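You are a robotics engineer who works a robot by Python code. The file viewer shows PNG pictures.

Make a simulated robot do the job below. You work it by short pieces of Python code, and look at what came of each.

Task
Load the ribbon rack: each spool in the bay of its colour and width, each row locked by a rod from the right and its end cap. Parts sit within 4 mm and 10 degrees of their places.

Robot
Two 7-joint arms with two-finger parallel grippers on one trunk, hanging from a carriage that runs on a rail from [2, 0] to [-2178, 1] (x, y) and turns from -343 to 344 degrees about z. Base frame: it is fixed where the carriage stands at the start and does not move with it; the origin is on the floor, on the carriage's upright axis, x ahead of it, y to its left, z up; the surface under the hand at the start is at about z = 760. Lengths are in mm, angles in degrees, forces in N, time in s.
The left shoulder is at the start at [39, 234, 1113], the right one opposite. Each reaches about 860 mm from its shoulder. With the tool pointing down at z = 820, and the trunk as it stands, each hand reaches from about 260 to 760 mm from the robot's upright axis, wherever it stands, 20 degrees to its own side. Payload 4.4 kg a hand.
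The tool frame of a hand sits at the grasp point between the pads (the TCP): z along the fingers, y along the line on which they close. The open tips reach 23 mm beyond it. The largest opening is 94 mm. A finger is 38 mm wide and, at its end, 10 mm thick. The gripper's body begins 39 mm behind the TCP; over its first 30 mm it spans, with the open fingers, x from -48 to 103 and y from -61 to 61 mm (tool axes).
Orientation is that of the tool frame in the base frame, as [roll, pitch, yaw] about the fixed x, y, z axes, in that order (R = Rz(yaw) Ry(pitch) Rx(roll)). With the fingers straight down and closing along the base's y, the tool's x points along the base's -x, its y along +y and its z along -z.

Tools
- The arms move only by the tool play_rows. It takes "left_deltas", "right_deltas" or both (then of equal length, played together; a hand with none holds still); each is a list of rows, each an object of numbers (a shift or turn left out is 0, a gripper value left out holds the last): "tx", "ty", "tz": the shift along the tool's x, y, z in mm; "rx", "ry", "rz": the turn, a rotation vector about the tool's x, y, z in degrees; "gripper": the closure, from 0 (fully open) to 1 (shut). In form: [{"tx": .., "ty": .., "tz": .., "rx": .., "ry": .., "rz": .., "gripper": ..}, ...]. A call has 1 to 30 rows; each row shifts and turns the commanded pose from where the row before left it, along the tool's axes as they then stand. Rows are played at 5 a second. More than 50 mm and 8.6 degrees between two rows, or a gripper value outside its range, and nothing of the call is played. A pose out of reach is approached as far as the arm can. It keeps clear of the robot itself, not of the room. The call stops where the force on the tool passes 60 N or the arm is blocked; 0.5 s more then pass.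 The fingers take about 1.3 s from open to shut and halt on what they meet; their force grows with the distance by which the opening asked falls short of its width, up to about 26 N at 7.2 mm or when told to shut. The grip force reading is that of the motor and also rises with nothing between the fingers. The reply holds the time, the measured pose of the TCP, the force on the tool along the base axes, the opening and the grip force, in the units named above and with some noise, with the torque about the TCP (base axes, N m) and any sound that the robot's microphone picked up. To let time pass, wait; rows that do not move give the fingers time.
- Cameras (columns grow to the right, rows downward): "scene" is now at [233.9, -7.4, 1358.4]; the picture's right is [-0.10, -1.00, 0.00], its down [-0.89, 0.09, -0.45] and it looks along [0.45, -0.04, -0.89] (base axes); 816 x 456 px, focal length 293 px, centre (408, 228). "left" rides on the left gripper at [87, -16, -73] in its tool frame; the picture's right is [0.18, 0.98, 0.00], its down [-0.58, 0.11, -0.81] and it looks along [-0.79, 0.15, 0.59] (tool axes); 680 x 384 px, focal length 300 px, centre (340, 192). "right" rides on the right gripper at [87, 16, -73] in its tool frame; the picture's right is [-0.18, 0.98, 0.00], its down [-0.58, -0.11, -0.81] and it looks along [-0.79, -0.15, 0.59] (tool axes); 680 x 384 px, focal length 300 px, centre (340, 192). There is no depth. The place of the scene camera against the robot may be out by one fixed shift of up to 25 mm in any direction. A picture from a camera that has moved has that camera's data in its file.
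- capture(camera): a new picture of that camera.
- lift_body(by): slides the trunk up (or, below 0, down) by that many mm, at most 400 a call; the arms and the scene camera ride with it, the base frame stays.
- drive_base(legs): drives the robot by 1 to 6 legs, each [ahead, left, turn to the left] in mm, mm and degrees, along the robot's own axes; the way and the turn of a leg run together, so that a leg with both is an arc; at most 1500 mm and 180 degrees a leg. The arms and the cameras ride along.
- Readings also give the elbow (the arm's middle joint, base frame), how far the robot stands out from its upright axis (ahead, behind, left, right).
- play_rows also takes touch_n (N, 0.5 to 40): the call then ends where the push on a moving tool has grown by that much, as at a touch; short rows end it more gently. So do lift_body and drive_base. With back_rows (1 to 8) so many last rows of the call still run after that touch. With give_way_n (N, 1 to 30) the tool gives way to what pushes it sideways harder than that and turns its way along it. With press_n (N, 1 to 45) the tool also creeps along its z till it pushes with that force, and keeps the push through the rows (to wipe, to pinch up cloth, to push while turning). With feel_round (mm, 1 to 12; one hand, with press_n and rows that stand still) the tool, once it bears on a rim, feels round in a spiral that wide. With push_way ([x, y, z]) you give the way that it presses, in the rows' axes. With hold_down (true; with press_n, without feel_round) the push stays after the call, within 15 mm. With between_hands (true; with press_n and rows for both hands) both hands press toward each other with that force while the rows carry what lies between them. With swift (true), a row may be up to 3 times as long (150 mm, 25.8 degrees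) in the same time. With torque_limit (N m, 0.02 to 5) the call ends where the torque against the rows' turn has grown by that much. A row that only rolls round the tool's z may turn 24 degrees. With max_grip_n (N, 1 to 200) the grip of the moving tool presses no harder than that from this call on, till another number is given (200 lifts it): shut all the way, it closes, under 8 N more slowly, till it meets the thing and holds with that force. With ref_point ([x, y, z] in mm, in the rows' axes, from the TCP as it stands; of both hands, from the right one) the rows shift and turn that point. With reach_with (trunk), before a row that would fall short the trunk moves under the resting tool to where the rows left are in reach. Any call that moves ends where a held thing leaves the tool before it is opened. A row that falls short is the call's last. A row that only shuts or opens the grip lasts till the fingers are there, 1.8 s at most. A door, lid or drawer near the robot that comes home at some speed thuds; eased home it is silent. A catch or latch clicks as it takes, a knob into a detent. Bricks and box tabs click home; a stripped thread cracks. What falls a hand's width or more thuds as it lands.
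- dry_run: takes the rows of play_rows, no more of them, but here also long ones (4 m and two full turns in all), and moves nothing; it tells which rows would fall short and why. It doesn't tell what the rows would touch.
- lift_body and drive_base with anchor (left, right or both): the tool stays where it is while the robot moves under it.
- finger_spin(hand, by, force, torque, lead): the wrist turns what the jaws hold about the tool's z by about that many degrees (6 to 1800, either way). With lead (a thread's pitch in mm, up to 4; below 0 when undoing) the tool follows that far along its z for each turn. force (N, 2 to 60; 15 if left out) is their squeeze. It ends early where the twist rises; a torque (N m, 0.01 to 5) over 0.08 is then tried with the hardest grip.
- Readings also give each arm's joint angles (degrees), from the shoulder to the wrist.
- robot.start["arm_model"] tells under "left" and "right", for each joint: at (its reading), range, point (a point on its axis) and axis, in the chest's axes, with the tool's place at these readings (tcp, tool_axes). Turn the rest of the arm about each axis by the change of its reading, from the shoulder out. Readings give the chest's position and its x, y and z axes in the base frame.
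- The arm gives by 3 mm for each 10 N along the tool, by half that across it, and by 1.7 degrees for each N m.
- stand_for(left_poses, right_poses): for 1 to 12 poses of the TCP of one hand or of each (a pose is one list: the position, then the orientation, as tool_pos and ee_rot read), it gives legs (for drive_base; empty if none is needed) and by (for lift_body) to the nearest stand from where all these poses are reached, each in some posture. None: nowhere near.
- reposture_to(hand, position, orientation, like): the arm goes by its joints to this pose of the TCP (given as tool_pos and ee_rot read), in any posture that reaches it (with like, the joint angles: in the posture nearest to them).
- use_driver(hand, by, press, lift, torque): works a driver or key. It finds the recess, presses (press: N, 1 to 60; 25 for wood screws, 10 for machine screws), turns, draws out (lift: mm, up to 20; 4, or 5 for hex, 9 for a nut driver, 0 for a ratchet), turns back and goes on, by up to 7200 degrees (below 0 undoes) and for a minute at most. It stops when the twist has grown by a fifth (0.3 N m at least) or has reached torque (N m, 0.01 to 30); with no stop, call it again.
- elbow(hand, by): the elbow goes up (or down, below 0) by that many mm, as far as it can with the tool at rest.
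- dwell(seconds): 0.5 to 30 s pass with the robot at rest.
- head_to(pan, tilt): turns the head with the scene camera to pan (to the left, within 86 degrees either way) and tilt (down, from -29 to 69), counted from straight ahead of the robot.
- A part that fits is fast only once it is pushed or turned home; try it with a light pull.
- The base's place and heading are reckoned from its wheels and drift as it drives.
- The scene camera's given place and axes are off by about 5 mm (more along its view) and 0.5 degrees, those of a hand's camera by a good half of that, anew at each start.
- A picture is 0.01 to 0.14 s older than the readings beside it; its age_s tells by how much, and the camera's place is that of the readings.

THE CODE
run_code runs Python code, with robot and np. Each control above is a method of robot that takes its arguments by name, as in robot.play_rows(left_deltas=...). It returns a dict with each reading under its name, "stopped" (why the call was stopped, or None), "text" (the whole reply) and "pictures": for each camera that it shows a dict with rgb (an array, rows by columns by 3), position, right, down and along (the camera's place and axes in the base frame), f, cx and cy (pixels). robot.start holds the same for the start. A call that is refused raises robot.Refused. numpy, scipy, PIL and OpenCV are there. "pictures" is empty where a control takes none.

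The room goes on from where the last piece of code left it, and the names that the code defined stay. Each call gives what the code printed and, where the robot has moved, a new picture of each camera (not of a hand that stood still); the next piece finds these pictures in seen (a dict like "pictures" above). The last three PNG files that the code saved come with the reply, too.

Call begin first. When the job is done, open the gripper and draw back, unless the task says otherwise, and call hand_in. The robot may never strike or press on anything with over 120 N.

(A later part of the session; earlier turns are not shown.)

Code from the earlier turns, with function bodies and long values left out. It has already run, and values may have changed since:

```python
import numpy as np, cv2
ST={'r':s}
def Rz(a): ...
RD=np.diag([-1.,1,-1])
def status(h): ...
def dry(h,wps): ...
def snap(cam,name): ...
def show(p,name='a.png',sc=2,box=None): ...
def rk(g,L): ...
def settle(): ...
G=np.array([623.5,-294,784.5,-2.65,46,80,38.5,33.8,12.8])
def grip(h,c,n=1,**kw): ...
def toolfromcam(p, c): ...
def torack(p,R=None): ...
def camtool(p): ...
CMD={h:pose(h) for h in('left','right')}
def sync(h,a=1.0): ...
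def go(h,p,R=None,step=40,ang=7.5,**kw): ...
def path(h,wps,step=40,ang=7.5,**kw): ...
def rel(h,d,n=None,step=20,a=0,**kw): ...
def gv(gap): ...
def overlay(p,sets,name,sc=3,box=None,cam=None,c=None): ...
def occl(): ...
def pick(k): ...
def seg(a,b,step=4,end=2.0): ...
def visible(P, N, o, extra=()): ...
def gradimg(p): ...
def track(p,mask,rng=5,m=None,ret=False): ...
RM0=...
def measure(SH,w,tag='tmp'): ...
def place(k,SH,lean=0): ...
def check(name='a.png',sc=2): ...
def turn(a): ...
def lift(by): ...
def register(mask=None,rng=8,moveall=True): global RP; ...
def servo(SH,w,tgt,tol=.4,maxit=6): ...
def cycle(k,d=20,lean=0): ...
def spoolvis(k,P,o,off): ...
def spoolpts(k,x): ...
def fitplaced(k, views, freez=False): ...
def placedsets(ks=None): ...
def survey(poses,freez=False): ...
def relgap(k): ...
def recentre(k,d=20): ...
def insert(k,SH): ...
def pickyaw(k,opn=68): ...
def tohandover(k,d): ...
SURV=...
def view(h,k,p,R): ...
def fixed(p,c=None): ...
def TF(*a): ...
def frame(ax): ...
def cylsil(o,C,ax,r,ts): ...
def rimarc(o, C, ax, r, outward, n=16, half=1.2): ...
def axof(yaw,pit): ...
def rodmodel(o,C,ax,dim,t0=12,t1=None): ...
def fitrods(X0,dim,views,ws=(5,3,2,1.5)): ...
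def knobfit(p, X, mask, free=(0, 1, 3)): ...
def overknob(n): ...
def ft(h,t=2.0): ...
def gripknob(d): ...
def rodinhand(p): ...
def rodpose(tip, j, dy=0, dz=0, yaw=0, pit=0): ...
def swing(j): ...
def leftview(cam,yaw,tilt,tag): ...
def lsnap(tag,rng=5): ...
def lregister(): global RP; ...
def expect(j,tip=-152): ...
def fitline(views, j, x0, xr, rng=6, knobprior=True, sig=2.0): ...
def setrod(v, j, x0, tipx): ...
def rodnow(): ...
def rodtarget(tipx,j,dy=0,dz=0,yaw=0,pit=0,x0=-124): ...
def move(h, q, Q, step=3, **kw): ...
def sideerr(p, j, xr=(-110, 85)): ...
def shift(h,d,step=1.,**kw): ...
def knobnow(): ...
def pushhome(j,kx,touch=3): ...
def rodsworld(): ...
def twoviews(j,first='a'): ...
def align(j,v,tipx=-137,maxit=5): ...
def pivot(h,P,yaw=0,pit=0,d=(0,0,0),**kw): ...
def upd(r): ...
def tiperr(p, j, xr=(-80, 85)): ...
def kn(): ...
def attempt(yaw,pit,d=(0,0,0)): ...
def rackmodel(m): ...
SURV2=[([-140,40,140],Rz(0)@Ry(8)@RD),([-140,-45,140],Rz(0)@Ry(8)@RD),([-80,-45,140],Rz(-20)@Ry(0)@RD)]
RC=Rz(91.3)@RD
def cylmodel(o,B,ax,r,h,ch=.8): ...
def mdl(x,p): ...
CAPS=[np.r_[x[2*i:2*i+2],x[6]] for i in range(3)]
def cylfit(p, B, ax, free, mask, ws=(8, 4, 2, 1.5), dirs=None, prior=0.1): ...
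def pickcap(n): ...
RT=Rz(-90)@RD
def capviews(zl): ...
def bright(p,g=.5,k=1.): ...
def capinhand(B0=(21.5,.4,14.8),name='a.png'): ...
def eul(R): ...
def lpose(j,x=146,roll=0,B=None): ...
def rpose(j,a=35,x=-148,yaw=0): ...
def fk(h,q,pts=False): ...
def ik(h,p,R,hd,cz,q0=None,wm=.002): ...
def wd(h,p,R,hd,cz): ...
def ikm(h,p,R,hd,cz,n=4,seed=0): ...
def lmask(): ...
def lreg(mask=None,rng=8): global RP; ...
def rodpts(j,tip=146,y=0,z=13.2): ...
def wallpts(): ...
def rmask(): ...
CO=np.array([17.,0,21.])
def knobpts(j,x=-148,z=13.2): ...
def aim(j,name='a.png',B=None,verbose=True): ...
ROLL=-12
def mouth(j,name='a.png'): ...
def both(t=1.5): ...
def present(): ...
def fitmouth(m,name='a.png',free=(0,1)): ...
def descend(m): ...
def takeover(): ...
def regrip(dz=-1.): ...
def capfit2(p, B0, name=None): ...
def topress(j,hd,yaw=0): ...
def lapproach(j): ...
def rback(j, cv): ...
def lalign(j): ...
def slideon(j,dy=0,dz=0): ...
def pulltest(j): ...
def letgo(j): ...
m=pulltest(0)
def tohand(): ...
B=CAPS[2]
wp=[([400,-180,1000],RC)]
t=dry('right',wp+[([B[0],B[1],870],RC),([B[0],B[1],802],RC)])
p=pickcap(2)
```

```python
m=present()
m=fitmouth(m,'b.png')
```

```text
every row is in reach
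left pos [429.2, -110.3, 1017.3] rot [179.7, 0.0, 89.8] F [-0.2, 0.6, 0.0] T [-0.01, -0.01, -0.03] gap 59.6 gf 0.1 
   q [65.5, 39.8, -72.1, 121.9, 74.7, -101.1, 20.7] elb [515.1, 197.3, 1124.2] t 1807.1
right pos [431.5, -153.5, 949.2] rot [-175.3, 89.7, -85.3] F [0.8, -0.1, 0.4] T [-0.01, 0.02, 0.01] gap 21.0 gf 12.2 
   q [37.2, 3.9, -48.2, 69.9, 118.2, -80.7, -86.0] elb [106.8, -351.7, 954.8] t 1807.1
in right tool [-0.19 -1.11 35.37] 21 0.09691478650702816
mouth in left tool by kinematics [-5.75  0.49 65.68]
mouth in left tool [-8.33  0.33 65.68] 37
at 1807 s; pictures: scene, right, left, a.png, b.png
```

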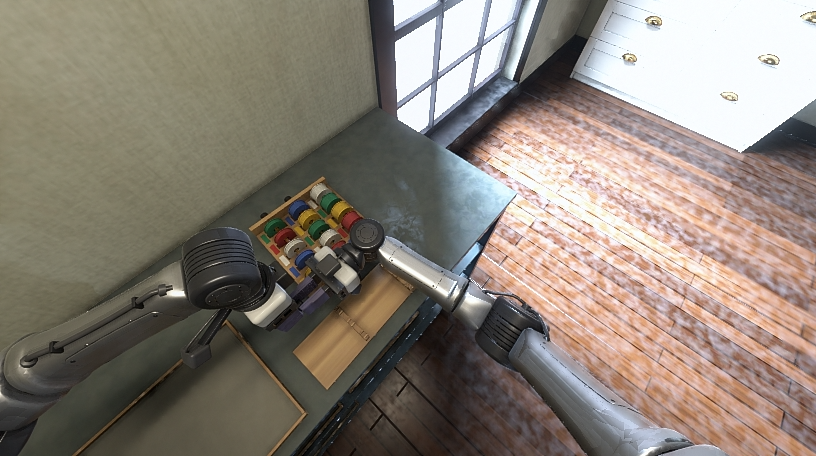

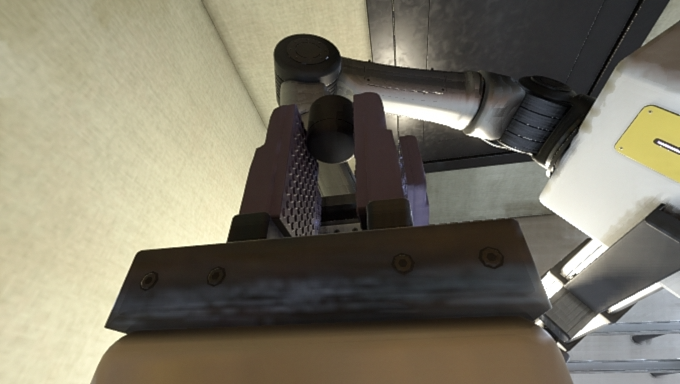

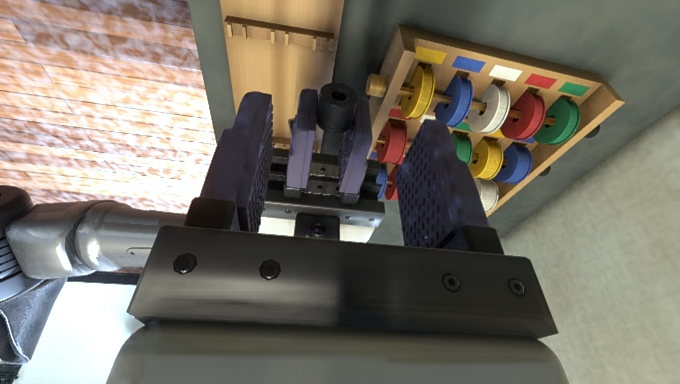

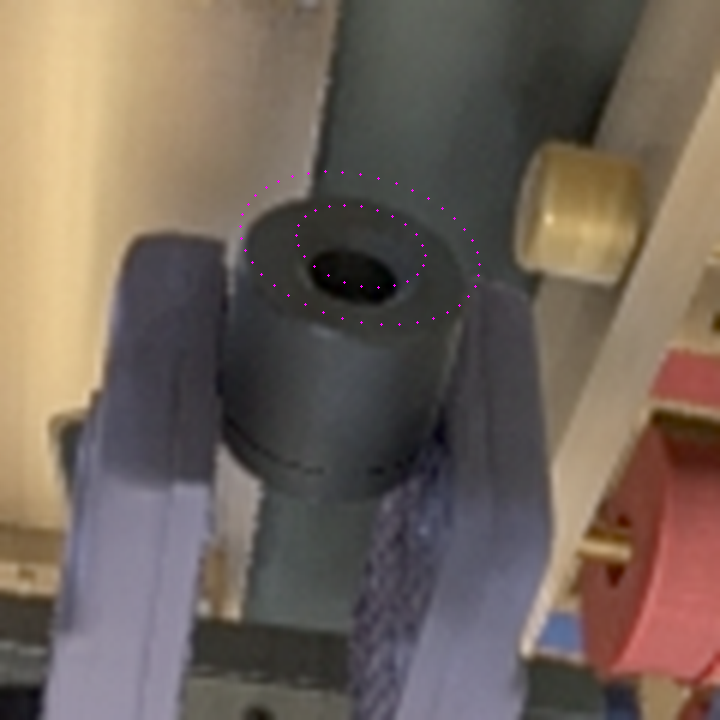

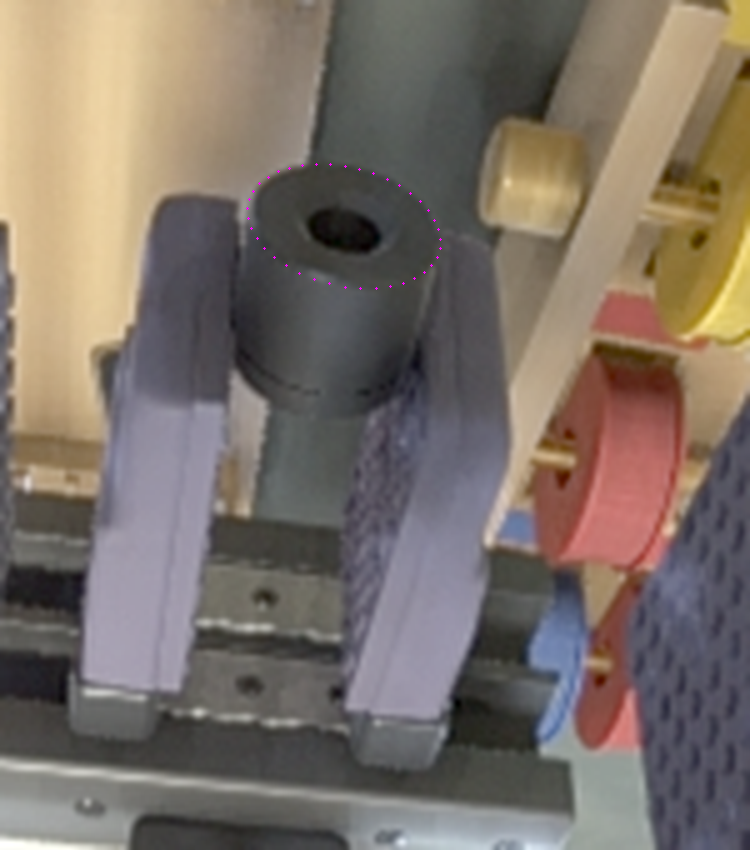

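```python
m=descend(m)
```

```text
mouth in left tool [-8.31  0.23 65.68] 37
mouth in left tool [-9.43  0.87 16.5 ] 40
at 1813 s; pictures: scene, left, a.png, b.png, c.png
```

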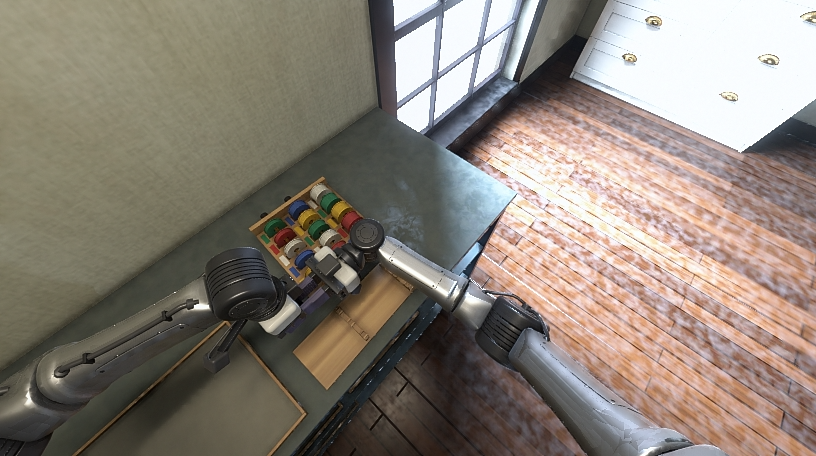

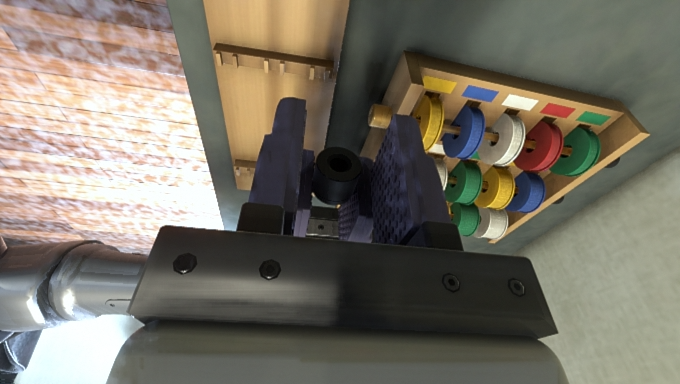

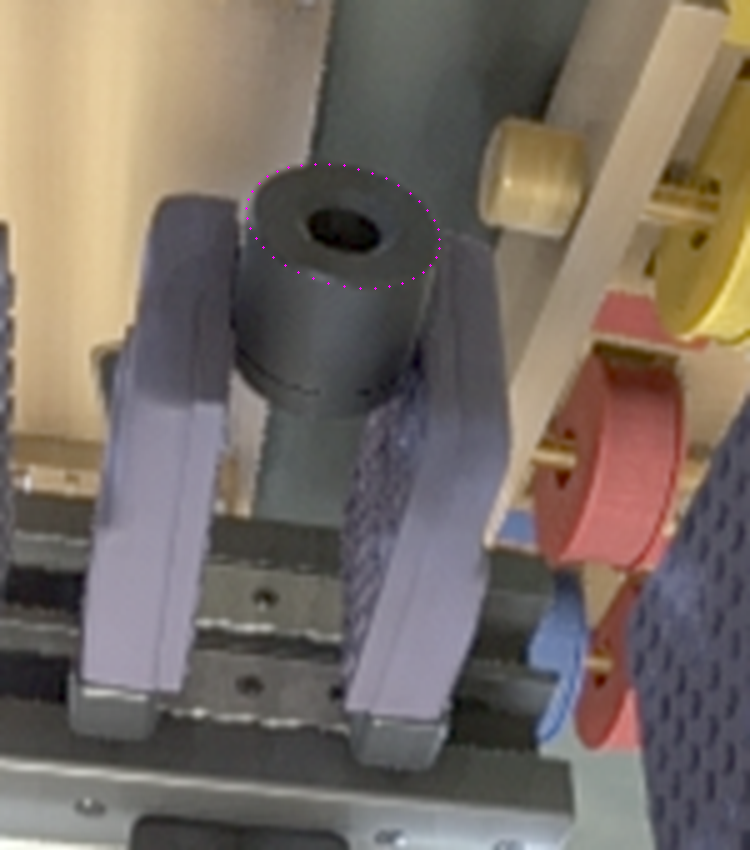

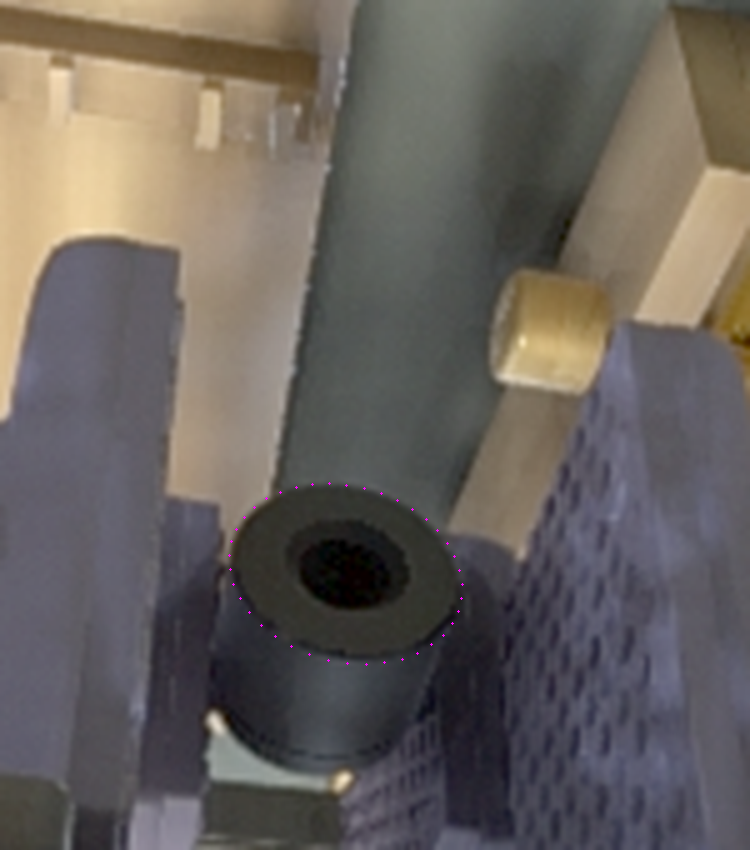

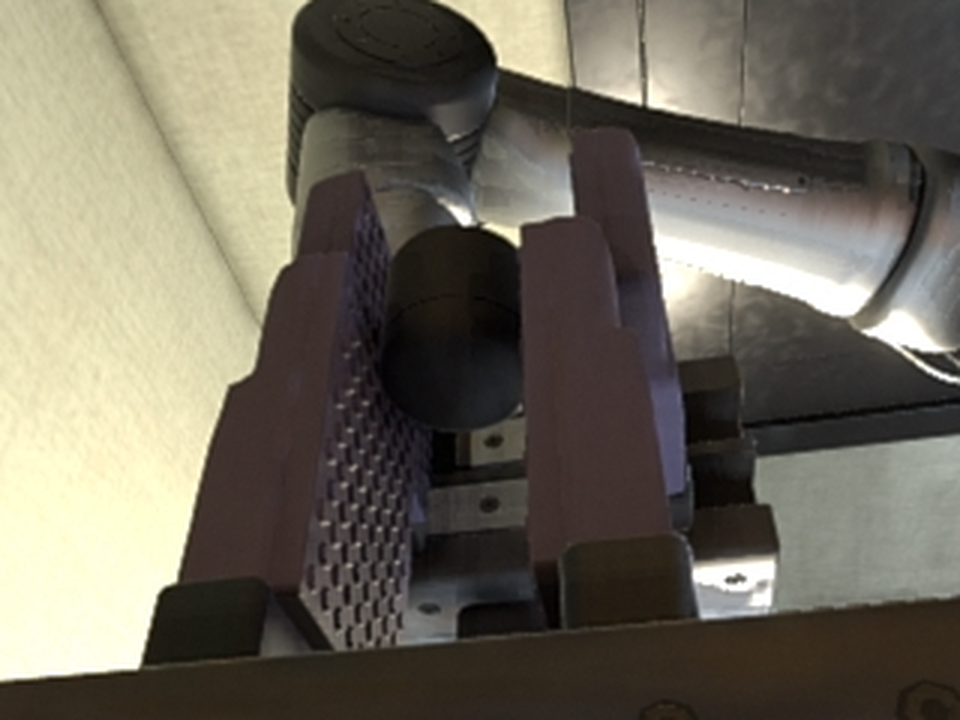

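```python
b=takeover()
```

```text
gap 20.5
STOPPED: stopped in row 13 (left hand): the force on the tool changed by as much as was asked; the 
[469.1 109.1 798. ] [469.68 110.27 798.  ]
cap mouth in tool [24.37  0.65 11.78] 24 0.12744449844349148 gap 26.6
at 1831 s; pictures: scene, right, left, a.png
```

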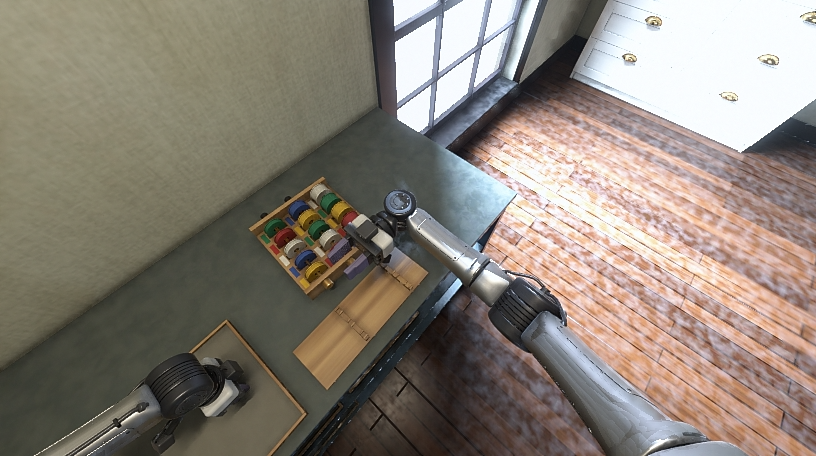

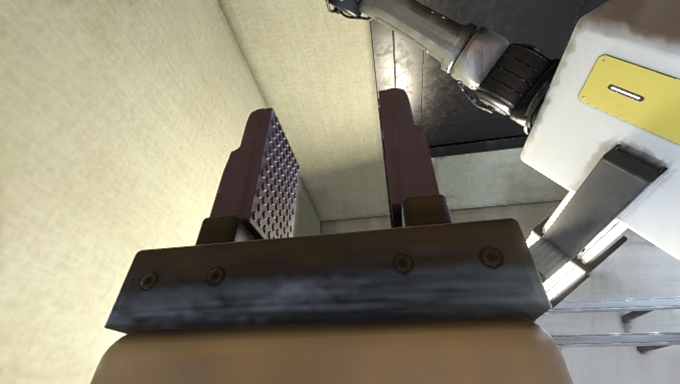

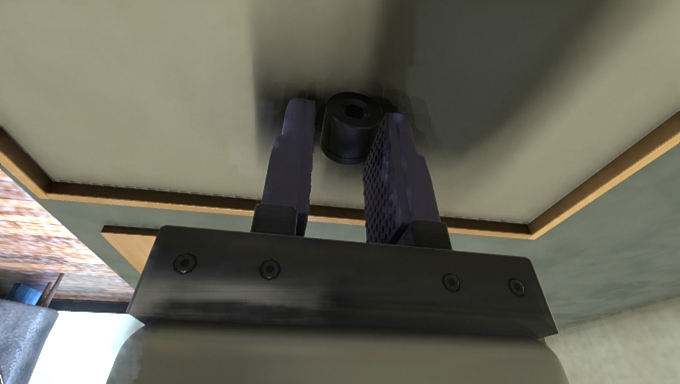

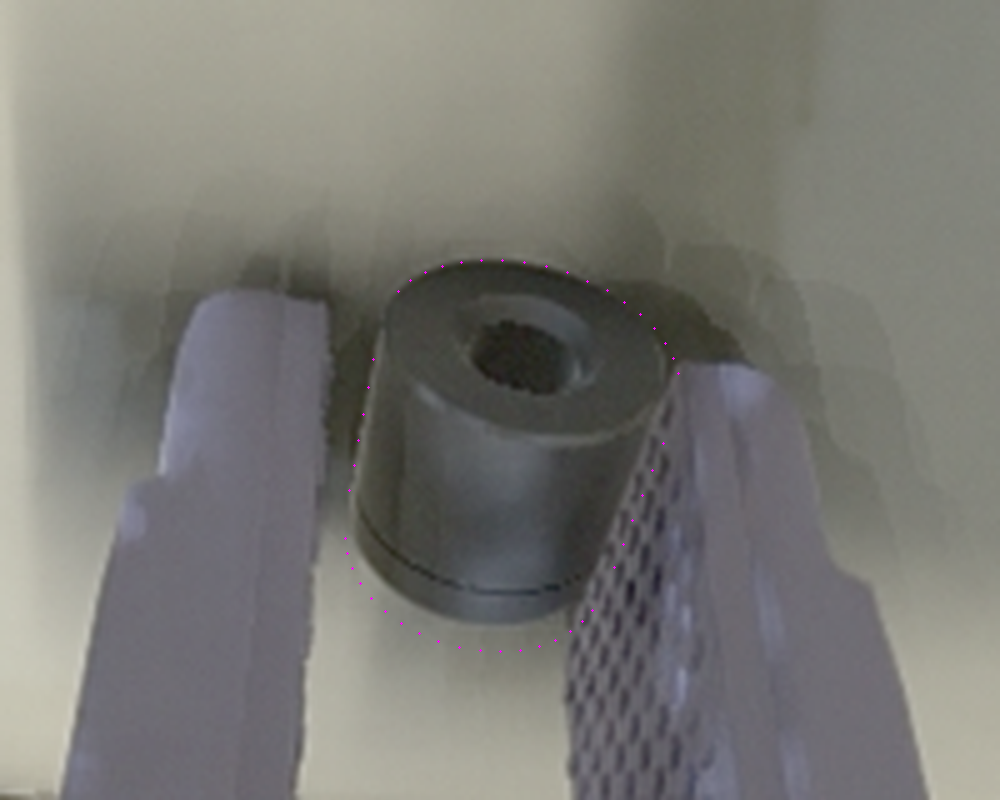

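```python
b,pl=capinhand((20,1.2,18))
rel('left',[0,-1,0])
regrip(-2.5)
b,pl=capinhand((21,.6,16))
print('C',capfit2(pl,b,'c.png'))
```

```text
cap mouth in tool [19.5   1.42 18.89] 32 0.18701759019142888 gap 26.6
cap mouth in tool [20.56  0.84 15.84] 19 0.04212286604746751 gap 20.6
C (array([20.89,  0.67, 15.29,  1.56]), 58, 0.14)
at 1839 s; pictures: scene, left, a.png, c.png
```

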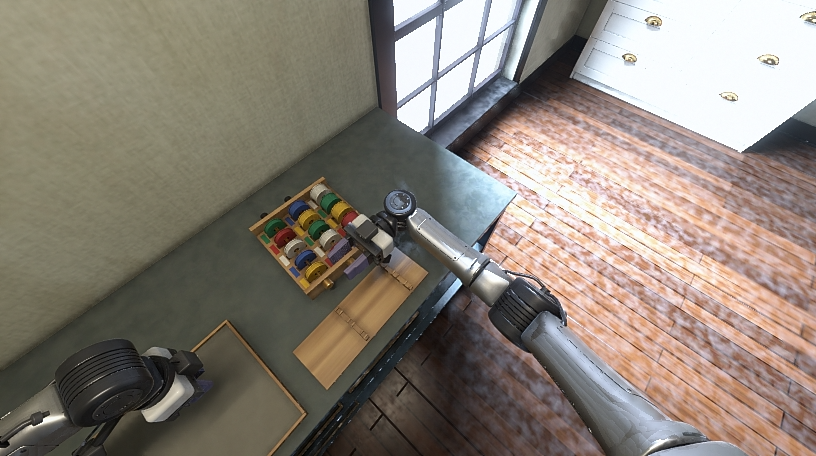

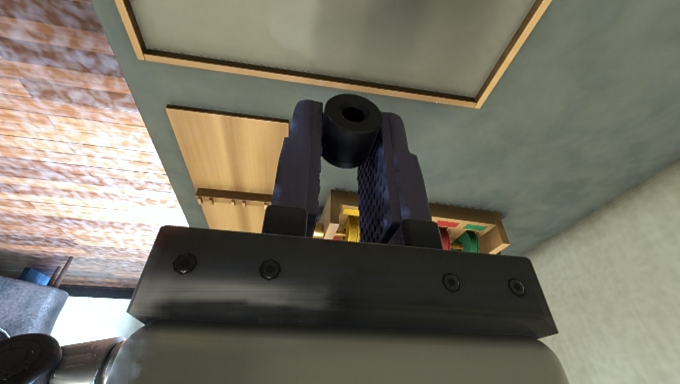

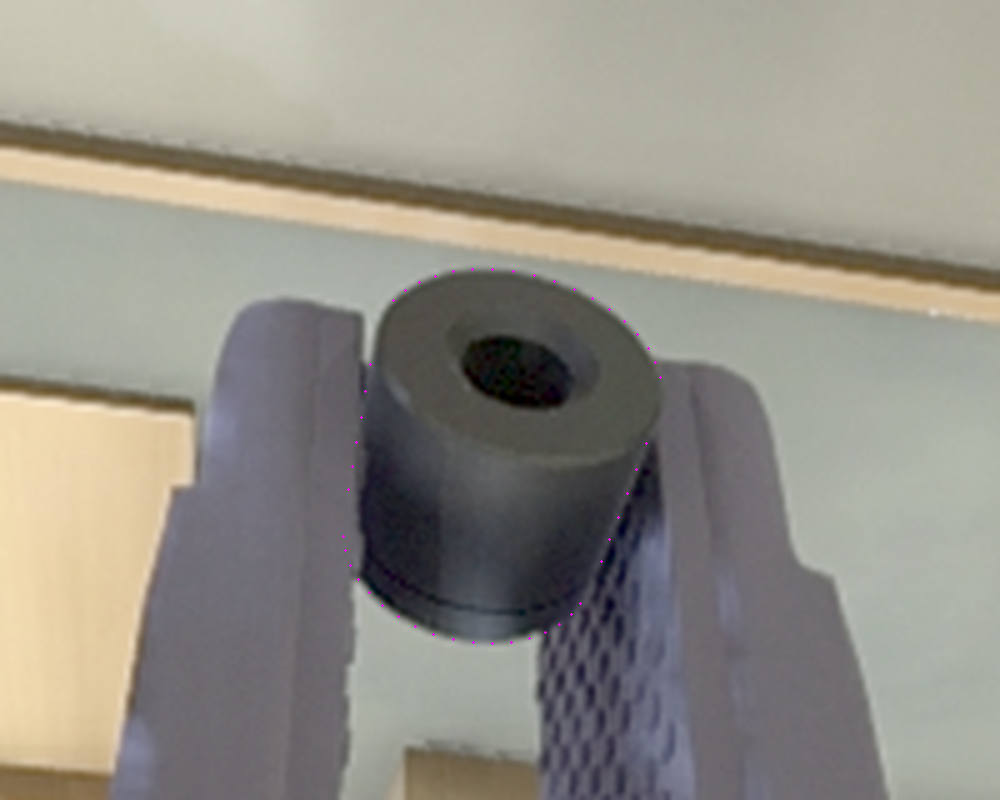

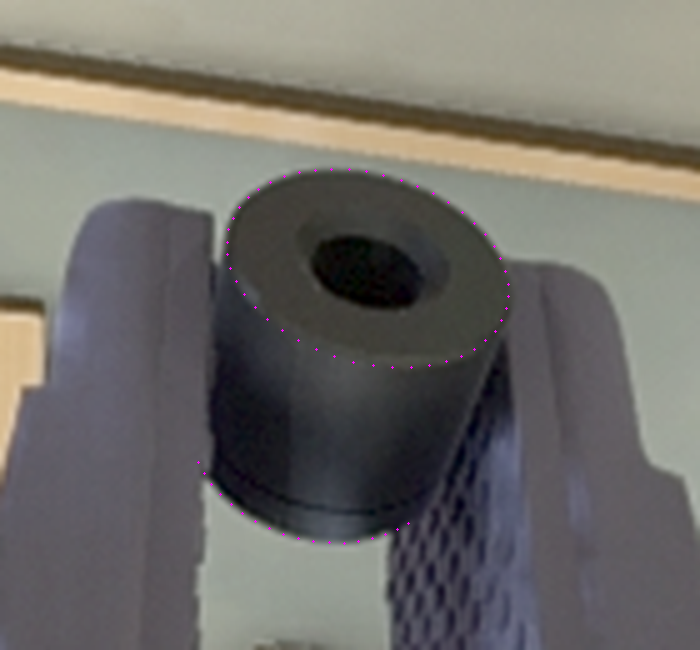

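```python
BM=np.array([20.5,.8,15.9])
topress(-1,-71)
q,R=rpose(-1,yaw=-6);print(dry('right',[(q+[-12,0,90],R),(q+[-15,0,0],R),(q+[5,0,0],R)])[:600])
status('left');status('right')
```

```text
base [-6.0, -1.4, -71.0] [-1.2, 0.8, 1243.2]
chest [-2.3, -0.0, 1153.1]
[-1.7, -1.7, 1063.3]
every row is in reach
every row is in reach
every row is in reach
left pos [541.9, -281.3, 940.0] rot [179.9, -0.1, 159.7] F [-0.5, 0.1, -0.2] T [0.0, 0.01, -0.02] gap 20.6 gf 25.2 
   q [70.3, 73.6, -59.8, 111.6, 89.0, -102.5, 87.2] elb [607.4, 30.6, 1033.7] t 1856.7
right pos [232.9, -469.0, 940.6] rot [179.5, -34.9, -20.0] F [-0.3, 0.9, -0.6] T [-0.01, 0.03, -0.02] gap 0.2 gf 16.4 
   q [70.9, 14.5, -65.4, 104.4, 57.4, -82.7, -150.4] elb [-155.2, -468.6, 954.0] t 1856.7
at 1857 s; pictures: scene, right, left
```

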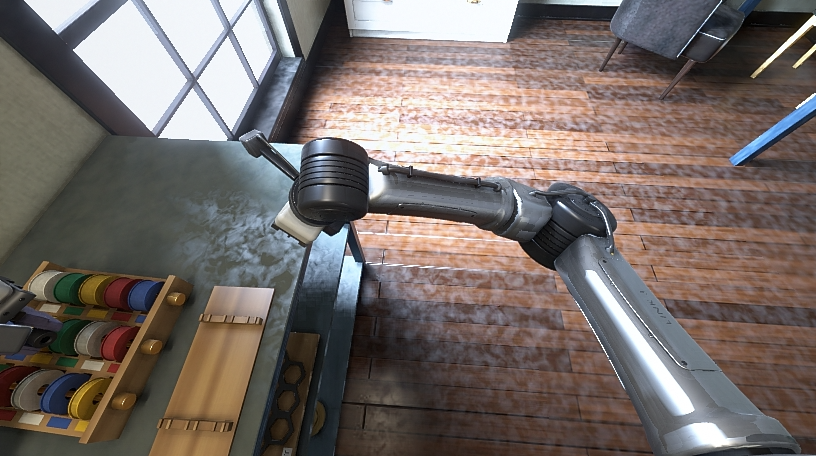

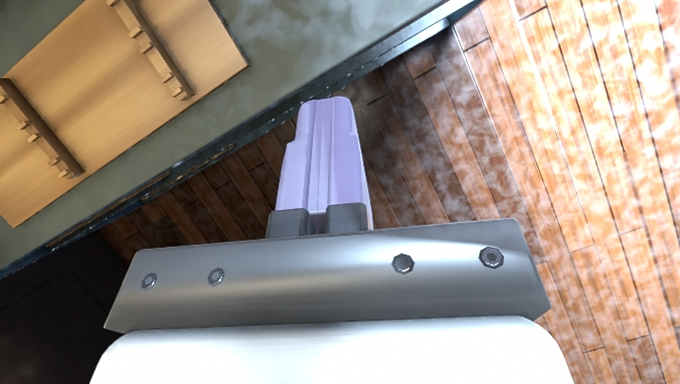

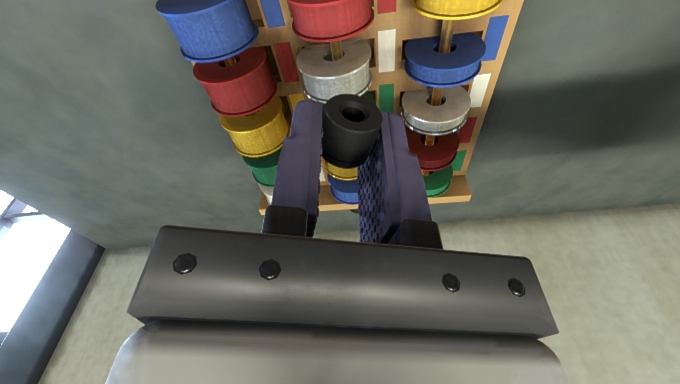

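```python
d=lapproach(-1)
q,R=rpose(-1);ex=Rz(G[3])@np.array([1.,0,0])
path('right',[(q-12*ex+[0,0,90],R),(q-10*ex+[0,0,40],R)]);settle();status('right')
p=snap('right','k1b');c,n,e=track(p,rmask());qq,Q=toolfromcam(p,c);tp,tR=camtool(p);print(n,e,'corner vis',qq+Q@CO,'kin',torack(tp+tR@CO))
overlay(p,[rk(G,rackmodel(RM0)[0])]+knobpts(-1),'b.png',2,c=c)
```

```text
register 137 0.12 [-0.02  0.51  0.67] -0.19
t1 43 0.07 [141.7  -82.06  87.44] [142.05 -82.77  88.83] [139.04 -81.21  88.16]
left pos [799.6, -378.3, 813.7] rot [-168.1, 0.3, 176.8] F [0.1, -0.6, 0.9] T [0.0, -0.06, -0.03] gap 20.6 gf 25.0 
   q [70.7, 49.3, -56.3, 31.5, 75.8, -80.2, 45.8] elb [570.2, -114.5, 992.0] t 1864.2
n 34 0.09 rod y -0.62 10 mouth-tip [12.15 -0.15  0.33] kin [12.69 -0.23  1.29] ang [ 0.03 -0.2  -0.3 ]
right pos [440.0, -363.0, 847.7] rot [-179.9, -35.2, -2.9] F [0.6, 0.5, -0.6] T [0.0, 0.01, -0.01] gap 0.2 gf 15.4 
   q [71.9, -15.3, -81.1, 69.1, 59.8, -62.0, -164.4] elb [20.6, -392.2, 956.7] t 1867.0
70 0.16474593821236358 corner vis [-154.86  -80.01   56.16] kin [-156.64  -79.57   54.8 ]
at 1867 s; pictures: scene, right, left, a.png, b.png
```

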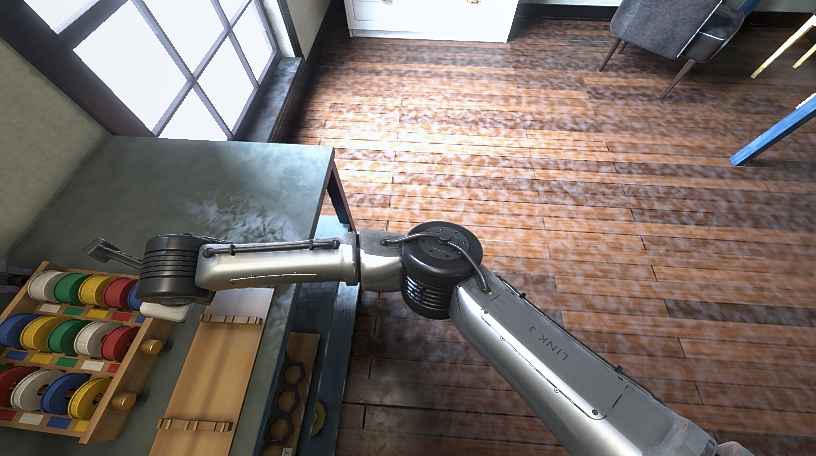

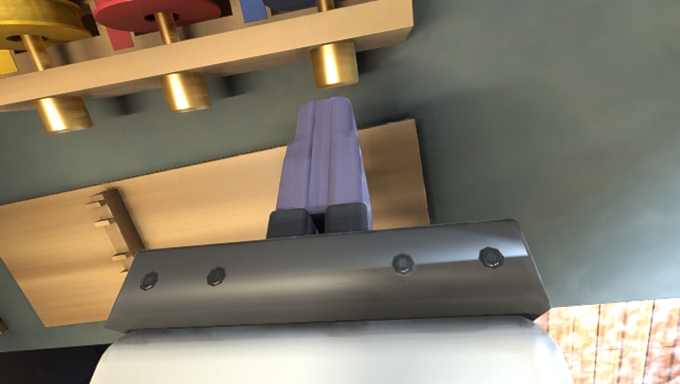

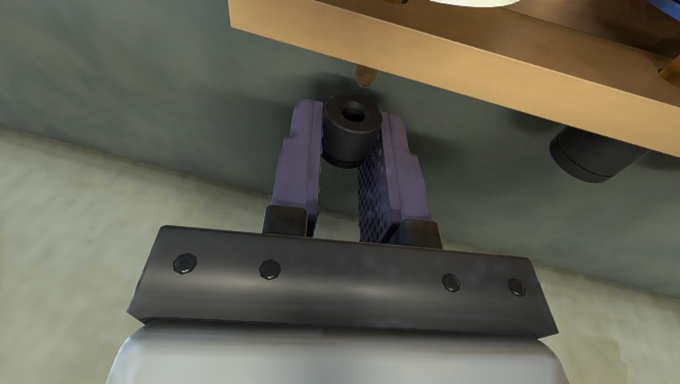

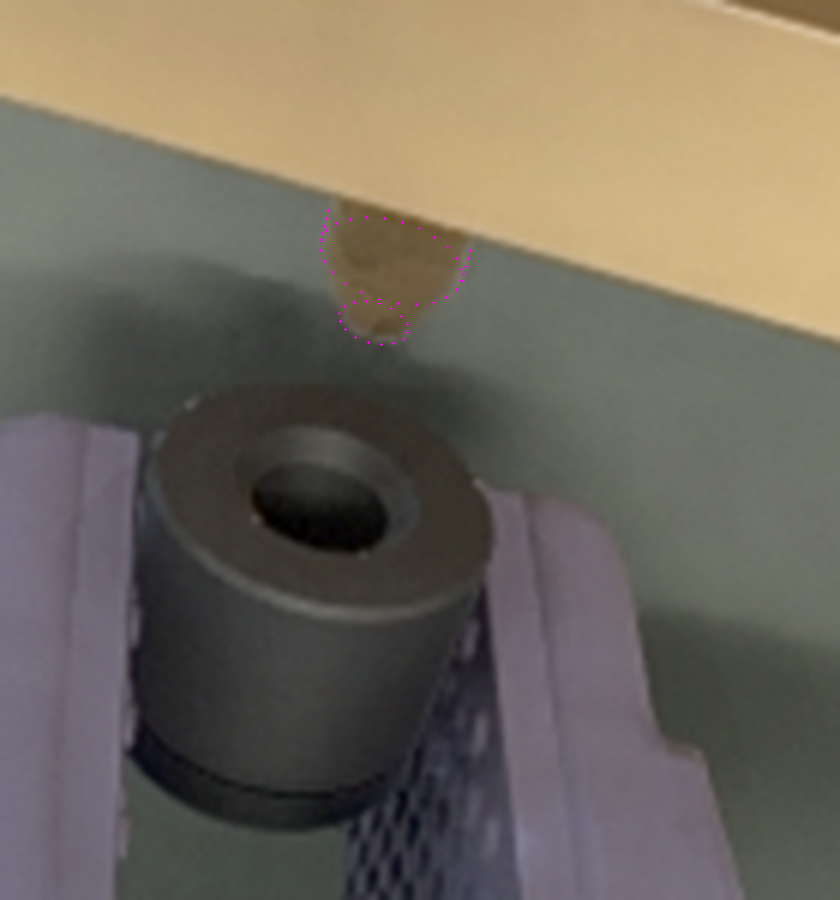

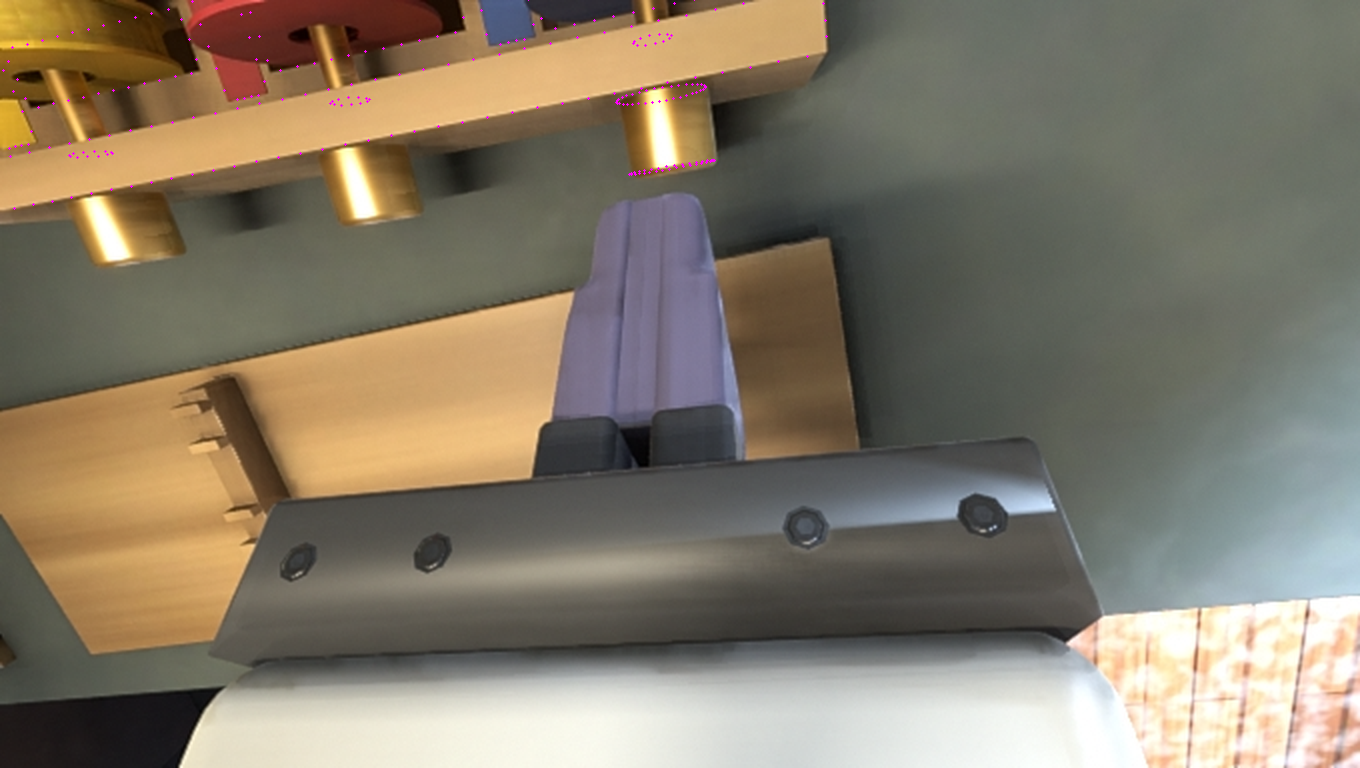

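```python
print(rback(-1,qq+Q@CO))
d=lalign(-1)
```

```text
STOPPED: stopped in row 13 (right hand): the force on the tool changed by as much as was asked; the
FL [-0.   0.  -0.1] TL [-0.04, -0.02, 0.01] FR [-0.2 -0.2  0.2] gap 20.6
stopped in row 13 (right hand): the force on the tool changed by as much as was asked; the commanded pose now lies on the row's line, as far along as the tool got
n 34 0.08 rod y -0.56 10 mouth-tip [12.02 -0.4   0.06] kin [12.5  -0.55  0.98] ang [ 0.03 -0.19 -0.3 ]
n 49 0.1 rod y -0.84 10 mouth-tip [7.55 0.03 0.08] kin [ 7.61 -1.36 -0.33] ang [-0.06 -0.17 -0.36]
n 53 0.11 rod y -0.61 10 mouth-tip [ 3.16  0.06 -0.25] kin [ 3.93 -1.33 -0.61] ang [ 0.03 -0.22 -0.32]
at 1878 s; pictures: scene, right, left, b.png, a.png
```

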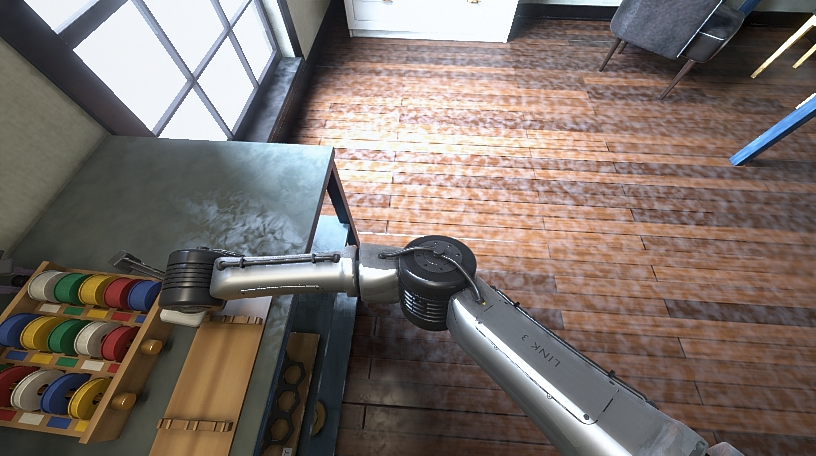

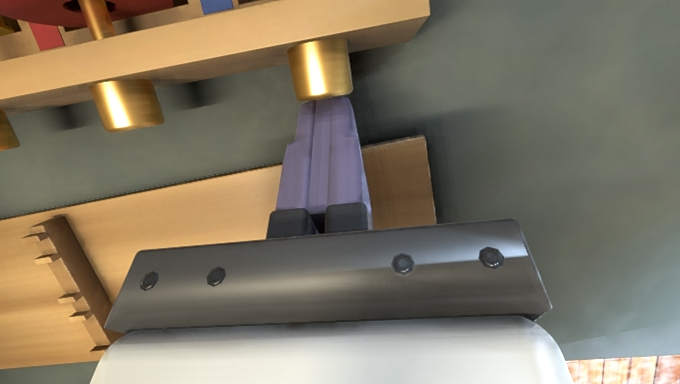

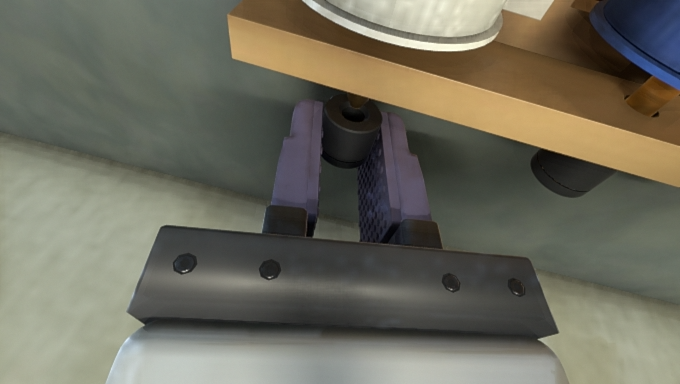

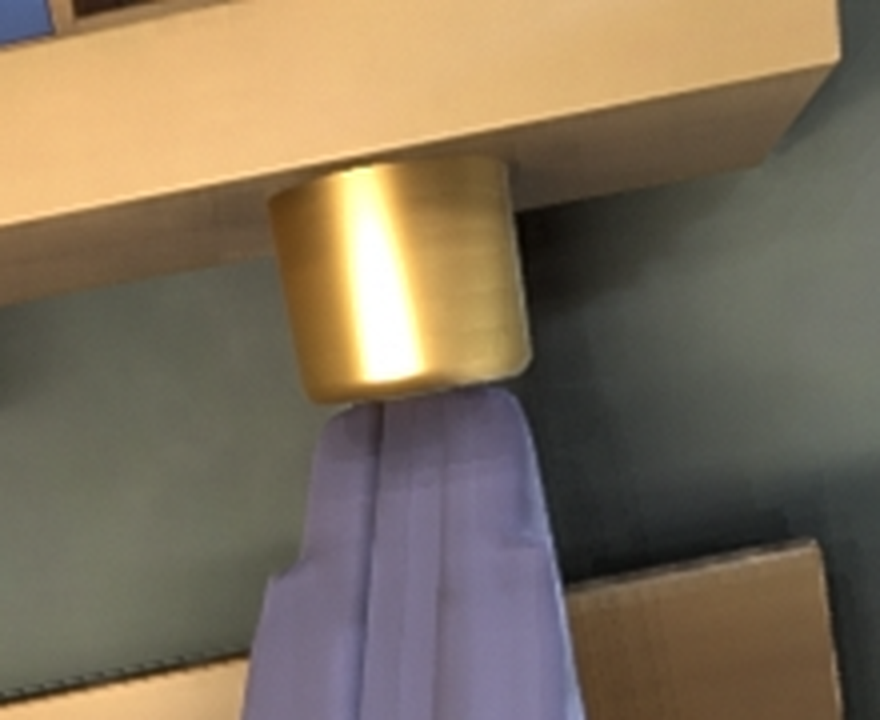

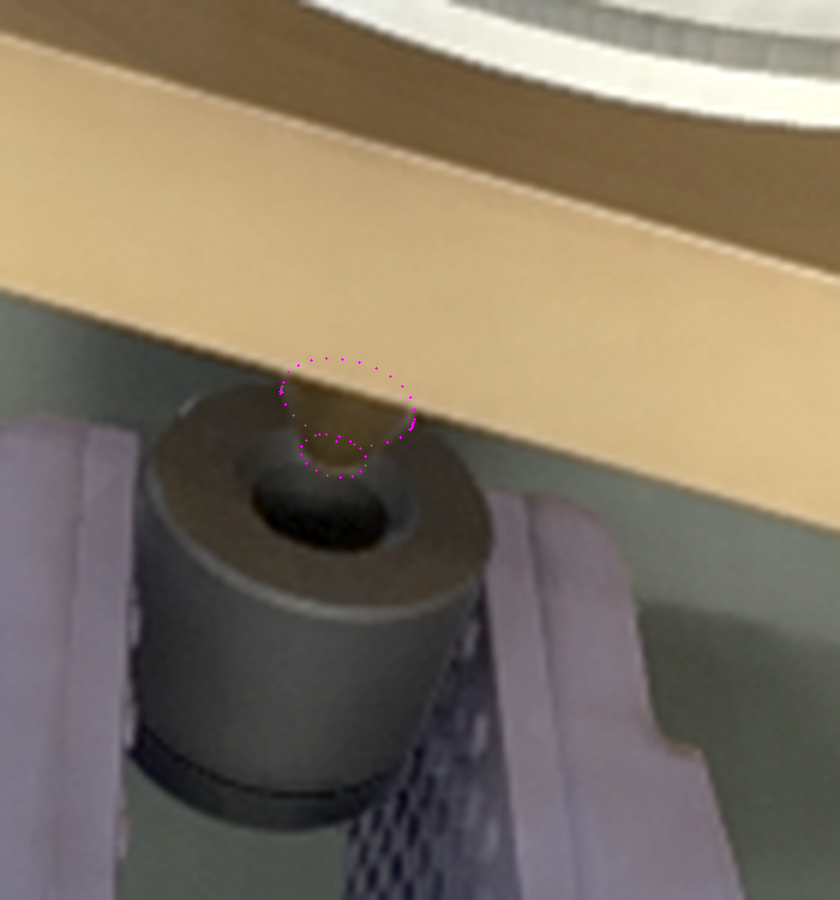

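```python
slideon(-1,.1,.4)
```

```text
FL [ 0.1 -0.2  0.1] TL [0.0, -0.01, 0.02] FR [-0.2  0.  -0.2] gap 20.6
  mouth vis [144.64  -0.53   0.6 ] 55 0.11 kin [144.68  -1.12   0.78] cmd [143.93   0.47   1.09]
FL [ 0.3  0.1 -0. ] TL [-0.02, -0.02, 0.0] FR [-0.1 -0.  -0. ] gap 20.6
  mouth vis [141.26  -0.96   0.05] 53 0.09 kin [142.04  -0.23   0.66] cmd [140.93   0.47   1.09]
FL [-0.2  0.1 -0.1] TL [0.0, 0.0, 0.01] FR [-0.2 -0.1 -0.1] gap 20.6
  mouth vis [138.38  -0.38   0.96] 52 0.09 kin [139.24  -0.02   1.37] cmd [137.93   0.47   1.09]
FL [ 0.4  0.1 -0.4] TL [0.0, -0.01, 0.01] FR [-0.2  0.  -0.1] gap 20.6
  mouth vis [135.21  -0.75   0.64] 50 0.11 kin [135.04  -1.1    1.42] cmd [134.93   0.47   1.09]
FL [ 0.1  0.1 -0.2] TL [-0.05, -0.04, -0.02] FR [-0.4 -0.4  0. ] gap 20.6
  mouth vis [134.16  -0.86   0.51] 52 0.11 kin [133.56  -1.53   1.77] cmd [133.73   0.47   1.09]
FL [-0.   0.1 -0.1] TL [0.0, 0.0, 0.02] FR [0.2 0.1 0.1] gap 20.6
  mouth vis [133.    -0.9    0.21] 48 0.09 kin [132.21  -1.96   0.35] cmd [132.53   0.47   1.09]
  NEW heard snap
  TEXT: ['heard: snap']
FL [ 1.5 -0.1  0.2] TL [0.0, 0.03, 0.07] FR [-1.5  0.  -0.3] gap 20.6
  mouth vis [131.54  -0.28   0.29] 49 0.09 kin [131.65  -1.04   0.39] cmd [131.33   0.47   1.09]
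FL [3.  0.  0.2] TL [0.02, 0.07, 0.07] FR [-2.9  0.  -0.2] gap 20.6
  mouth vis [131.25  -0.18   0.34] 50 0.11 kin [131.42  -0.91   0.45] cmd [130.13   0.47   1.09]
at 1897 s; pictures: scene, left, a.png
```

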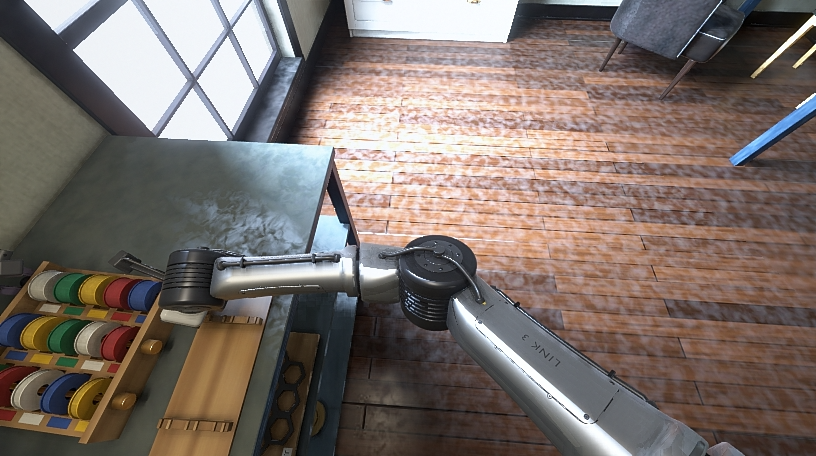

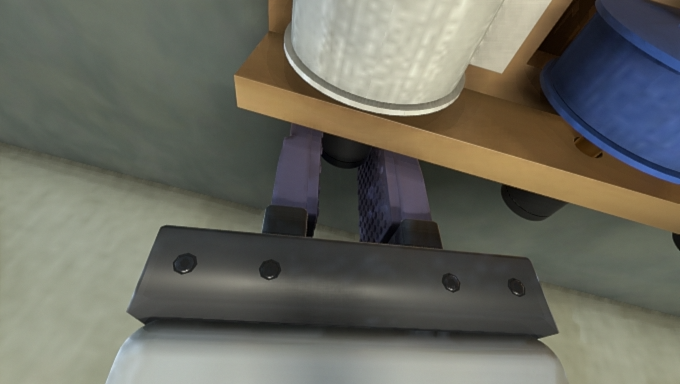

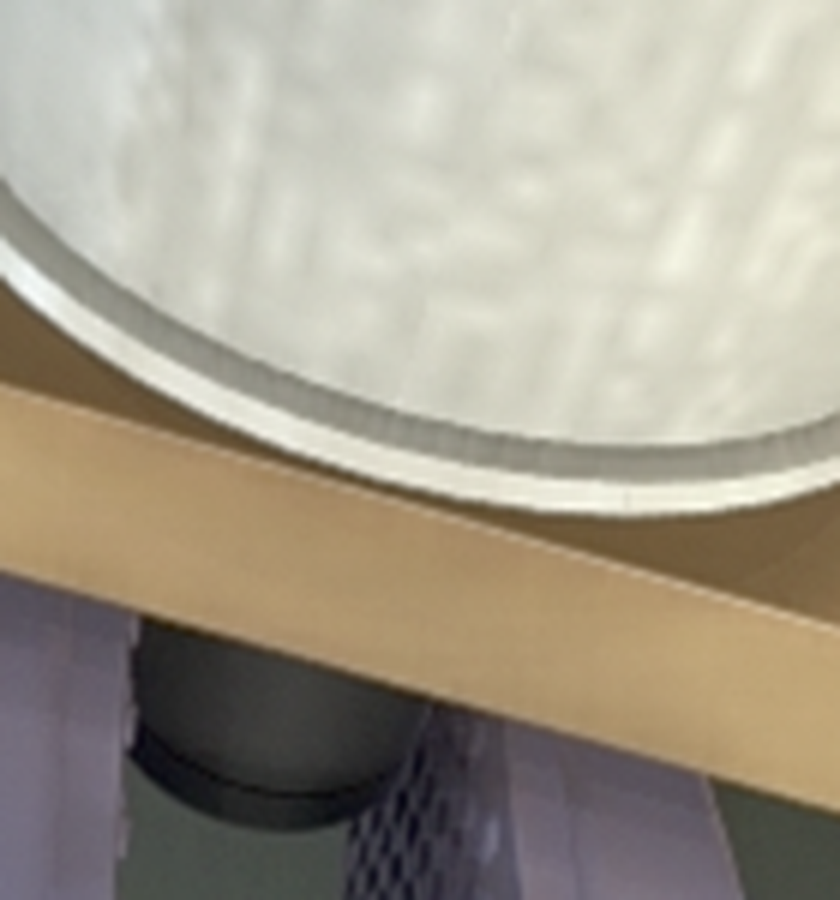

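```python
shift('left',[1.0,0,0],step=.4);both(1)
m=pulltest(-1)
if m[0]<132.8: letgo(-1)
print(SURV2,SURV)
```

```text
FL [ 2.1 -0.1 -0.1] TL [-0.01, -0.01, 0.03] FR [-1.8  0.4 -0.2] gap 20.6
FL [0. 0. 0.] TL [-0.02, 0.12, 0.1] FR [-0.   0.3  0.1] gap 20.6
FL [-0.7  0.1  0.1] TL [0.0, 0.09, 0.08] FR [0.1 0.1 0.4] gap 20.6
  mouth vis [131.73  -0.92   0.38] 49 0.13 kin [132.68  -0.83   0.25] cmd [131.93   0.47   1.09]
FL [-2.1 -0.8  0.1] TL [-0.03, 0.18, 0.14] FR [-0.1 -0.3  0.1] gap 20.6
  mouth vis [131.82  -0.22  -0.3 ] 48 0.11 kin [131.81  -0.8   -0.66] cmd [132.73   0.47   1.09]
FL [-2.4 -0.7 -0.1] TL [0.0, 0.17, 0.2] FR [-0.1 -0.1  0.1] gap 20.6
[([-140, 40, 140], array([[-0.99,  0.  , -0.14],
       [ 0.  ,  1.  ,  0.  ],
       [ 0.14,  0.  , -0.99]])), ([-140, -45, 140], array([[-0.99,  0.  , -0.14],
       [ 0.  ,  1.  ,  0.  ],
       [ 0.14,  0.  , -0.99]])), ([-80, -45, 140], array([[-0.94,  0.34,  0.  ],
       [ 0.34,  0.94,  0.  ],
       [ 0.  ,  0.  , -1.  ]]))] [([-10, 50, 150], array([[-0.69, -0.71, -0.15],
       [-0.69,  0.71, -0.15],
       [ 0.21,  0.  , -0.98]])), ([-60, 50, 150], array([[-0.98,  0.  , -0.21],
       [ 0.  ,  1.  ,  0.  ],
       [ 0.21,  0.  , -0.98]])), ([-130, 40, 140], array([[-0.98,  0.  , -0.21],
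       [ 0.  ,  1.  ,  0.  ],
       [ 0.21,  0.  , -0.98]])), ([-130, -45, 140], array([[-0.98,  0.  , -0.21],
       [ 0.  ,  1.  ,  0.  ],
       [ 0.21,  0.  , -0.98]])), ([-60, -50, 150], array([[-0.98,  0.  , -0.21],
       [ 0.  ,  1.  ,  0.  ],
       [ 0.21,  0.  , -0.98]])), ([-10, -70, 150], array([[-0.69, -0.71, -0.15],
       [-0.69,  0.71, -0.15],
       [ 0.21,  0.  , -0.98]])), ([-70, -70, 150], array([[-0.49, -0.87, -0.1 ],
       [-0.85,  0.5 , -0.18],
       [ 0.21,  0.  , -0.98]]))]
at 1917 s; pictures: scene, right, left, b.png
```

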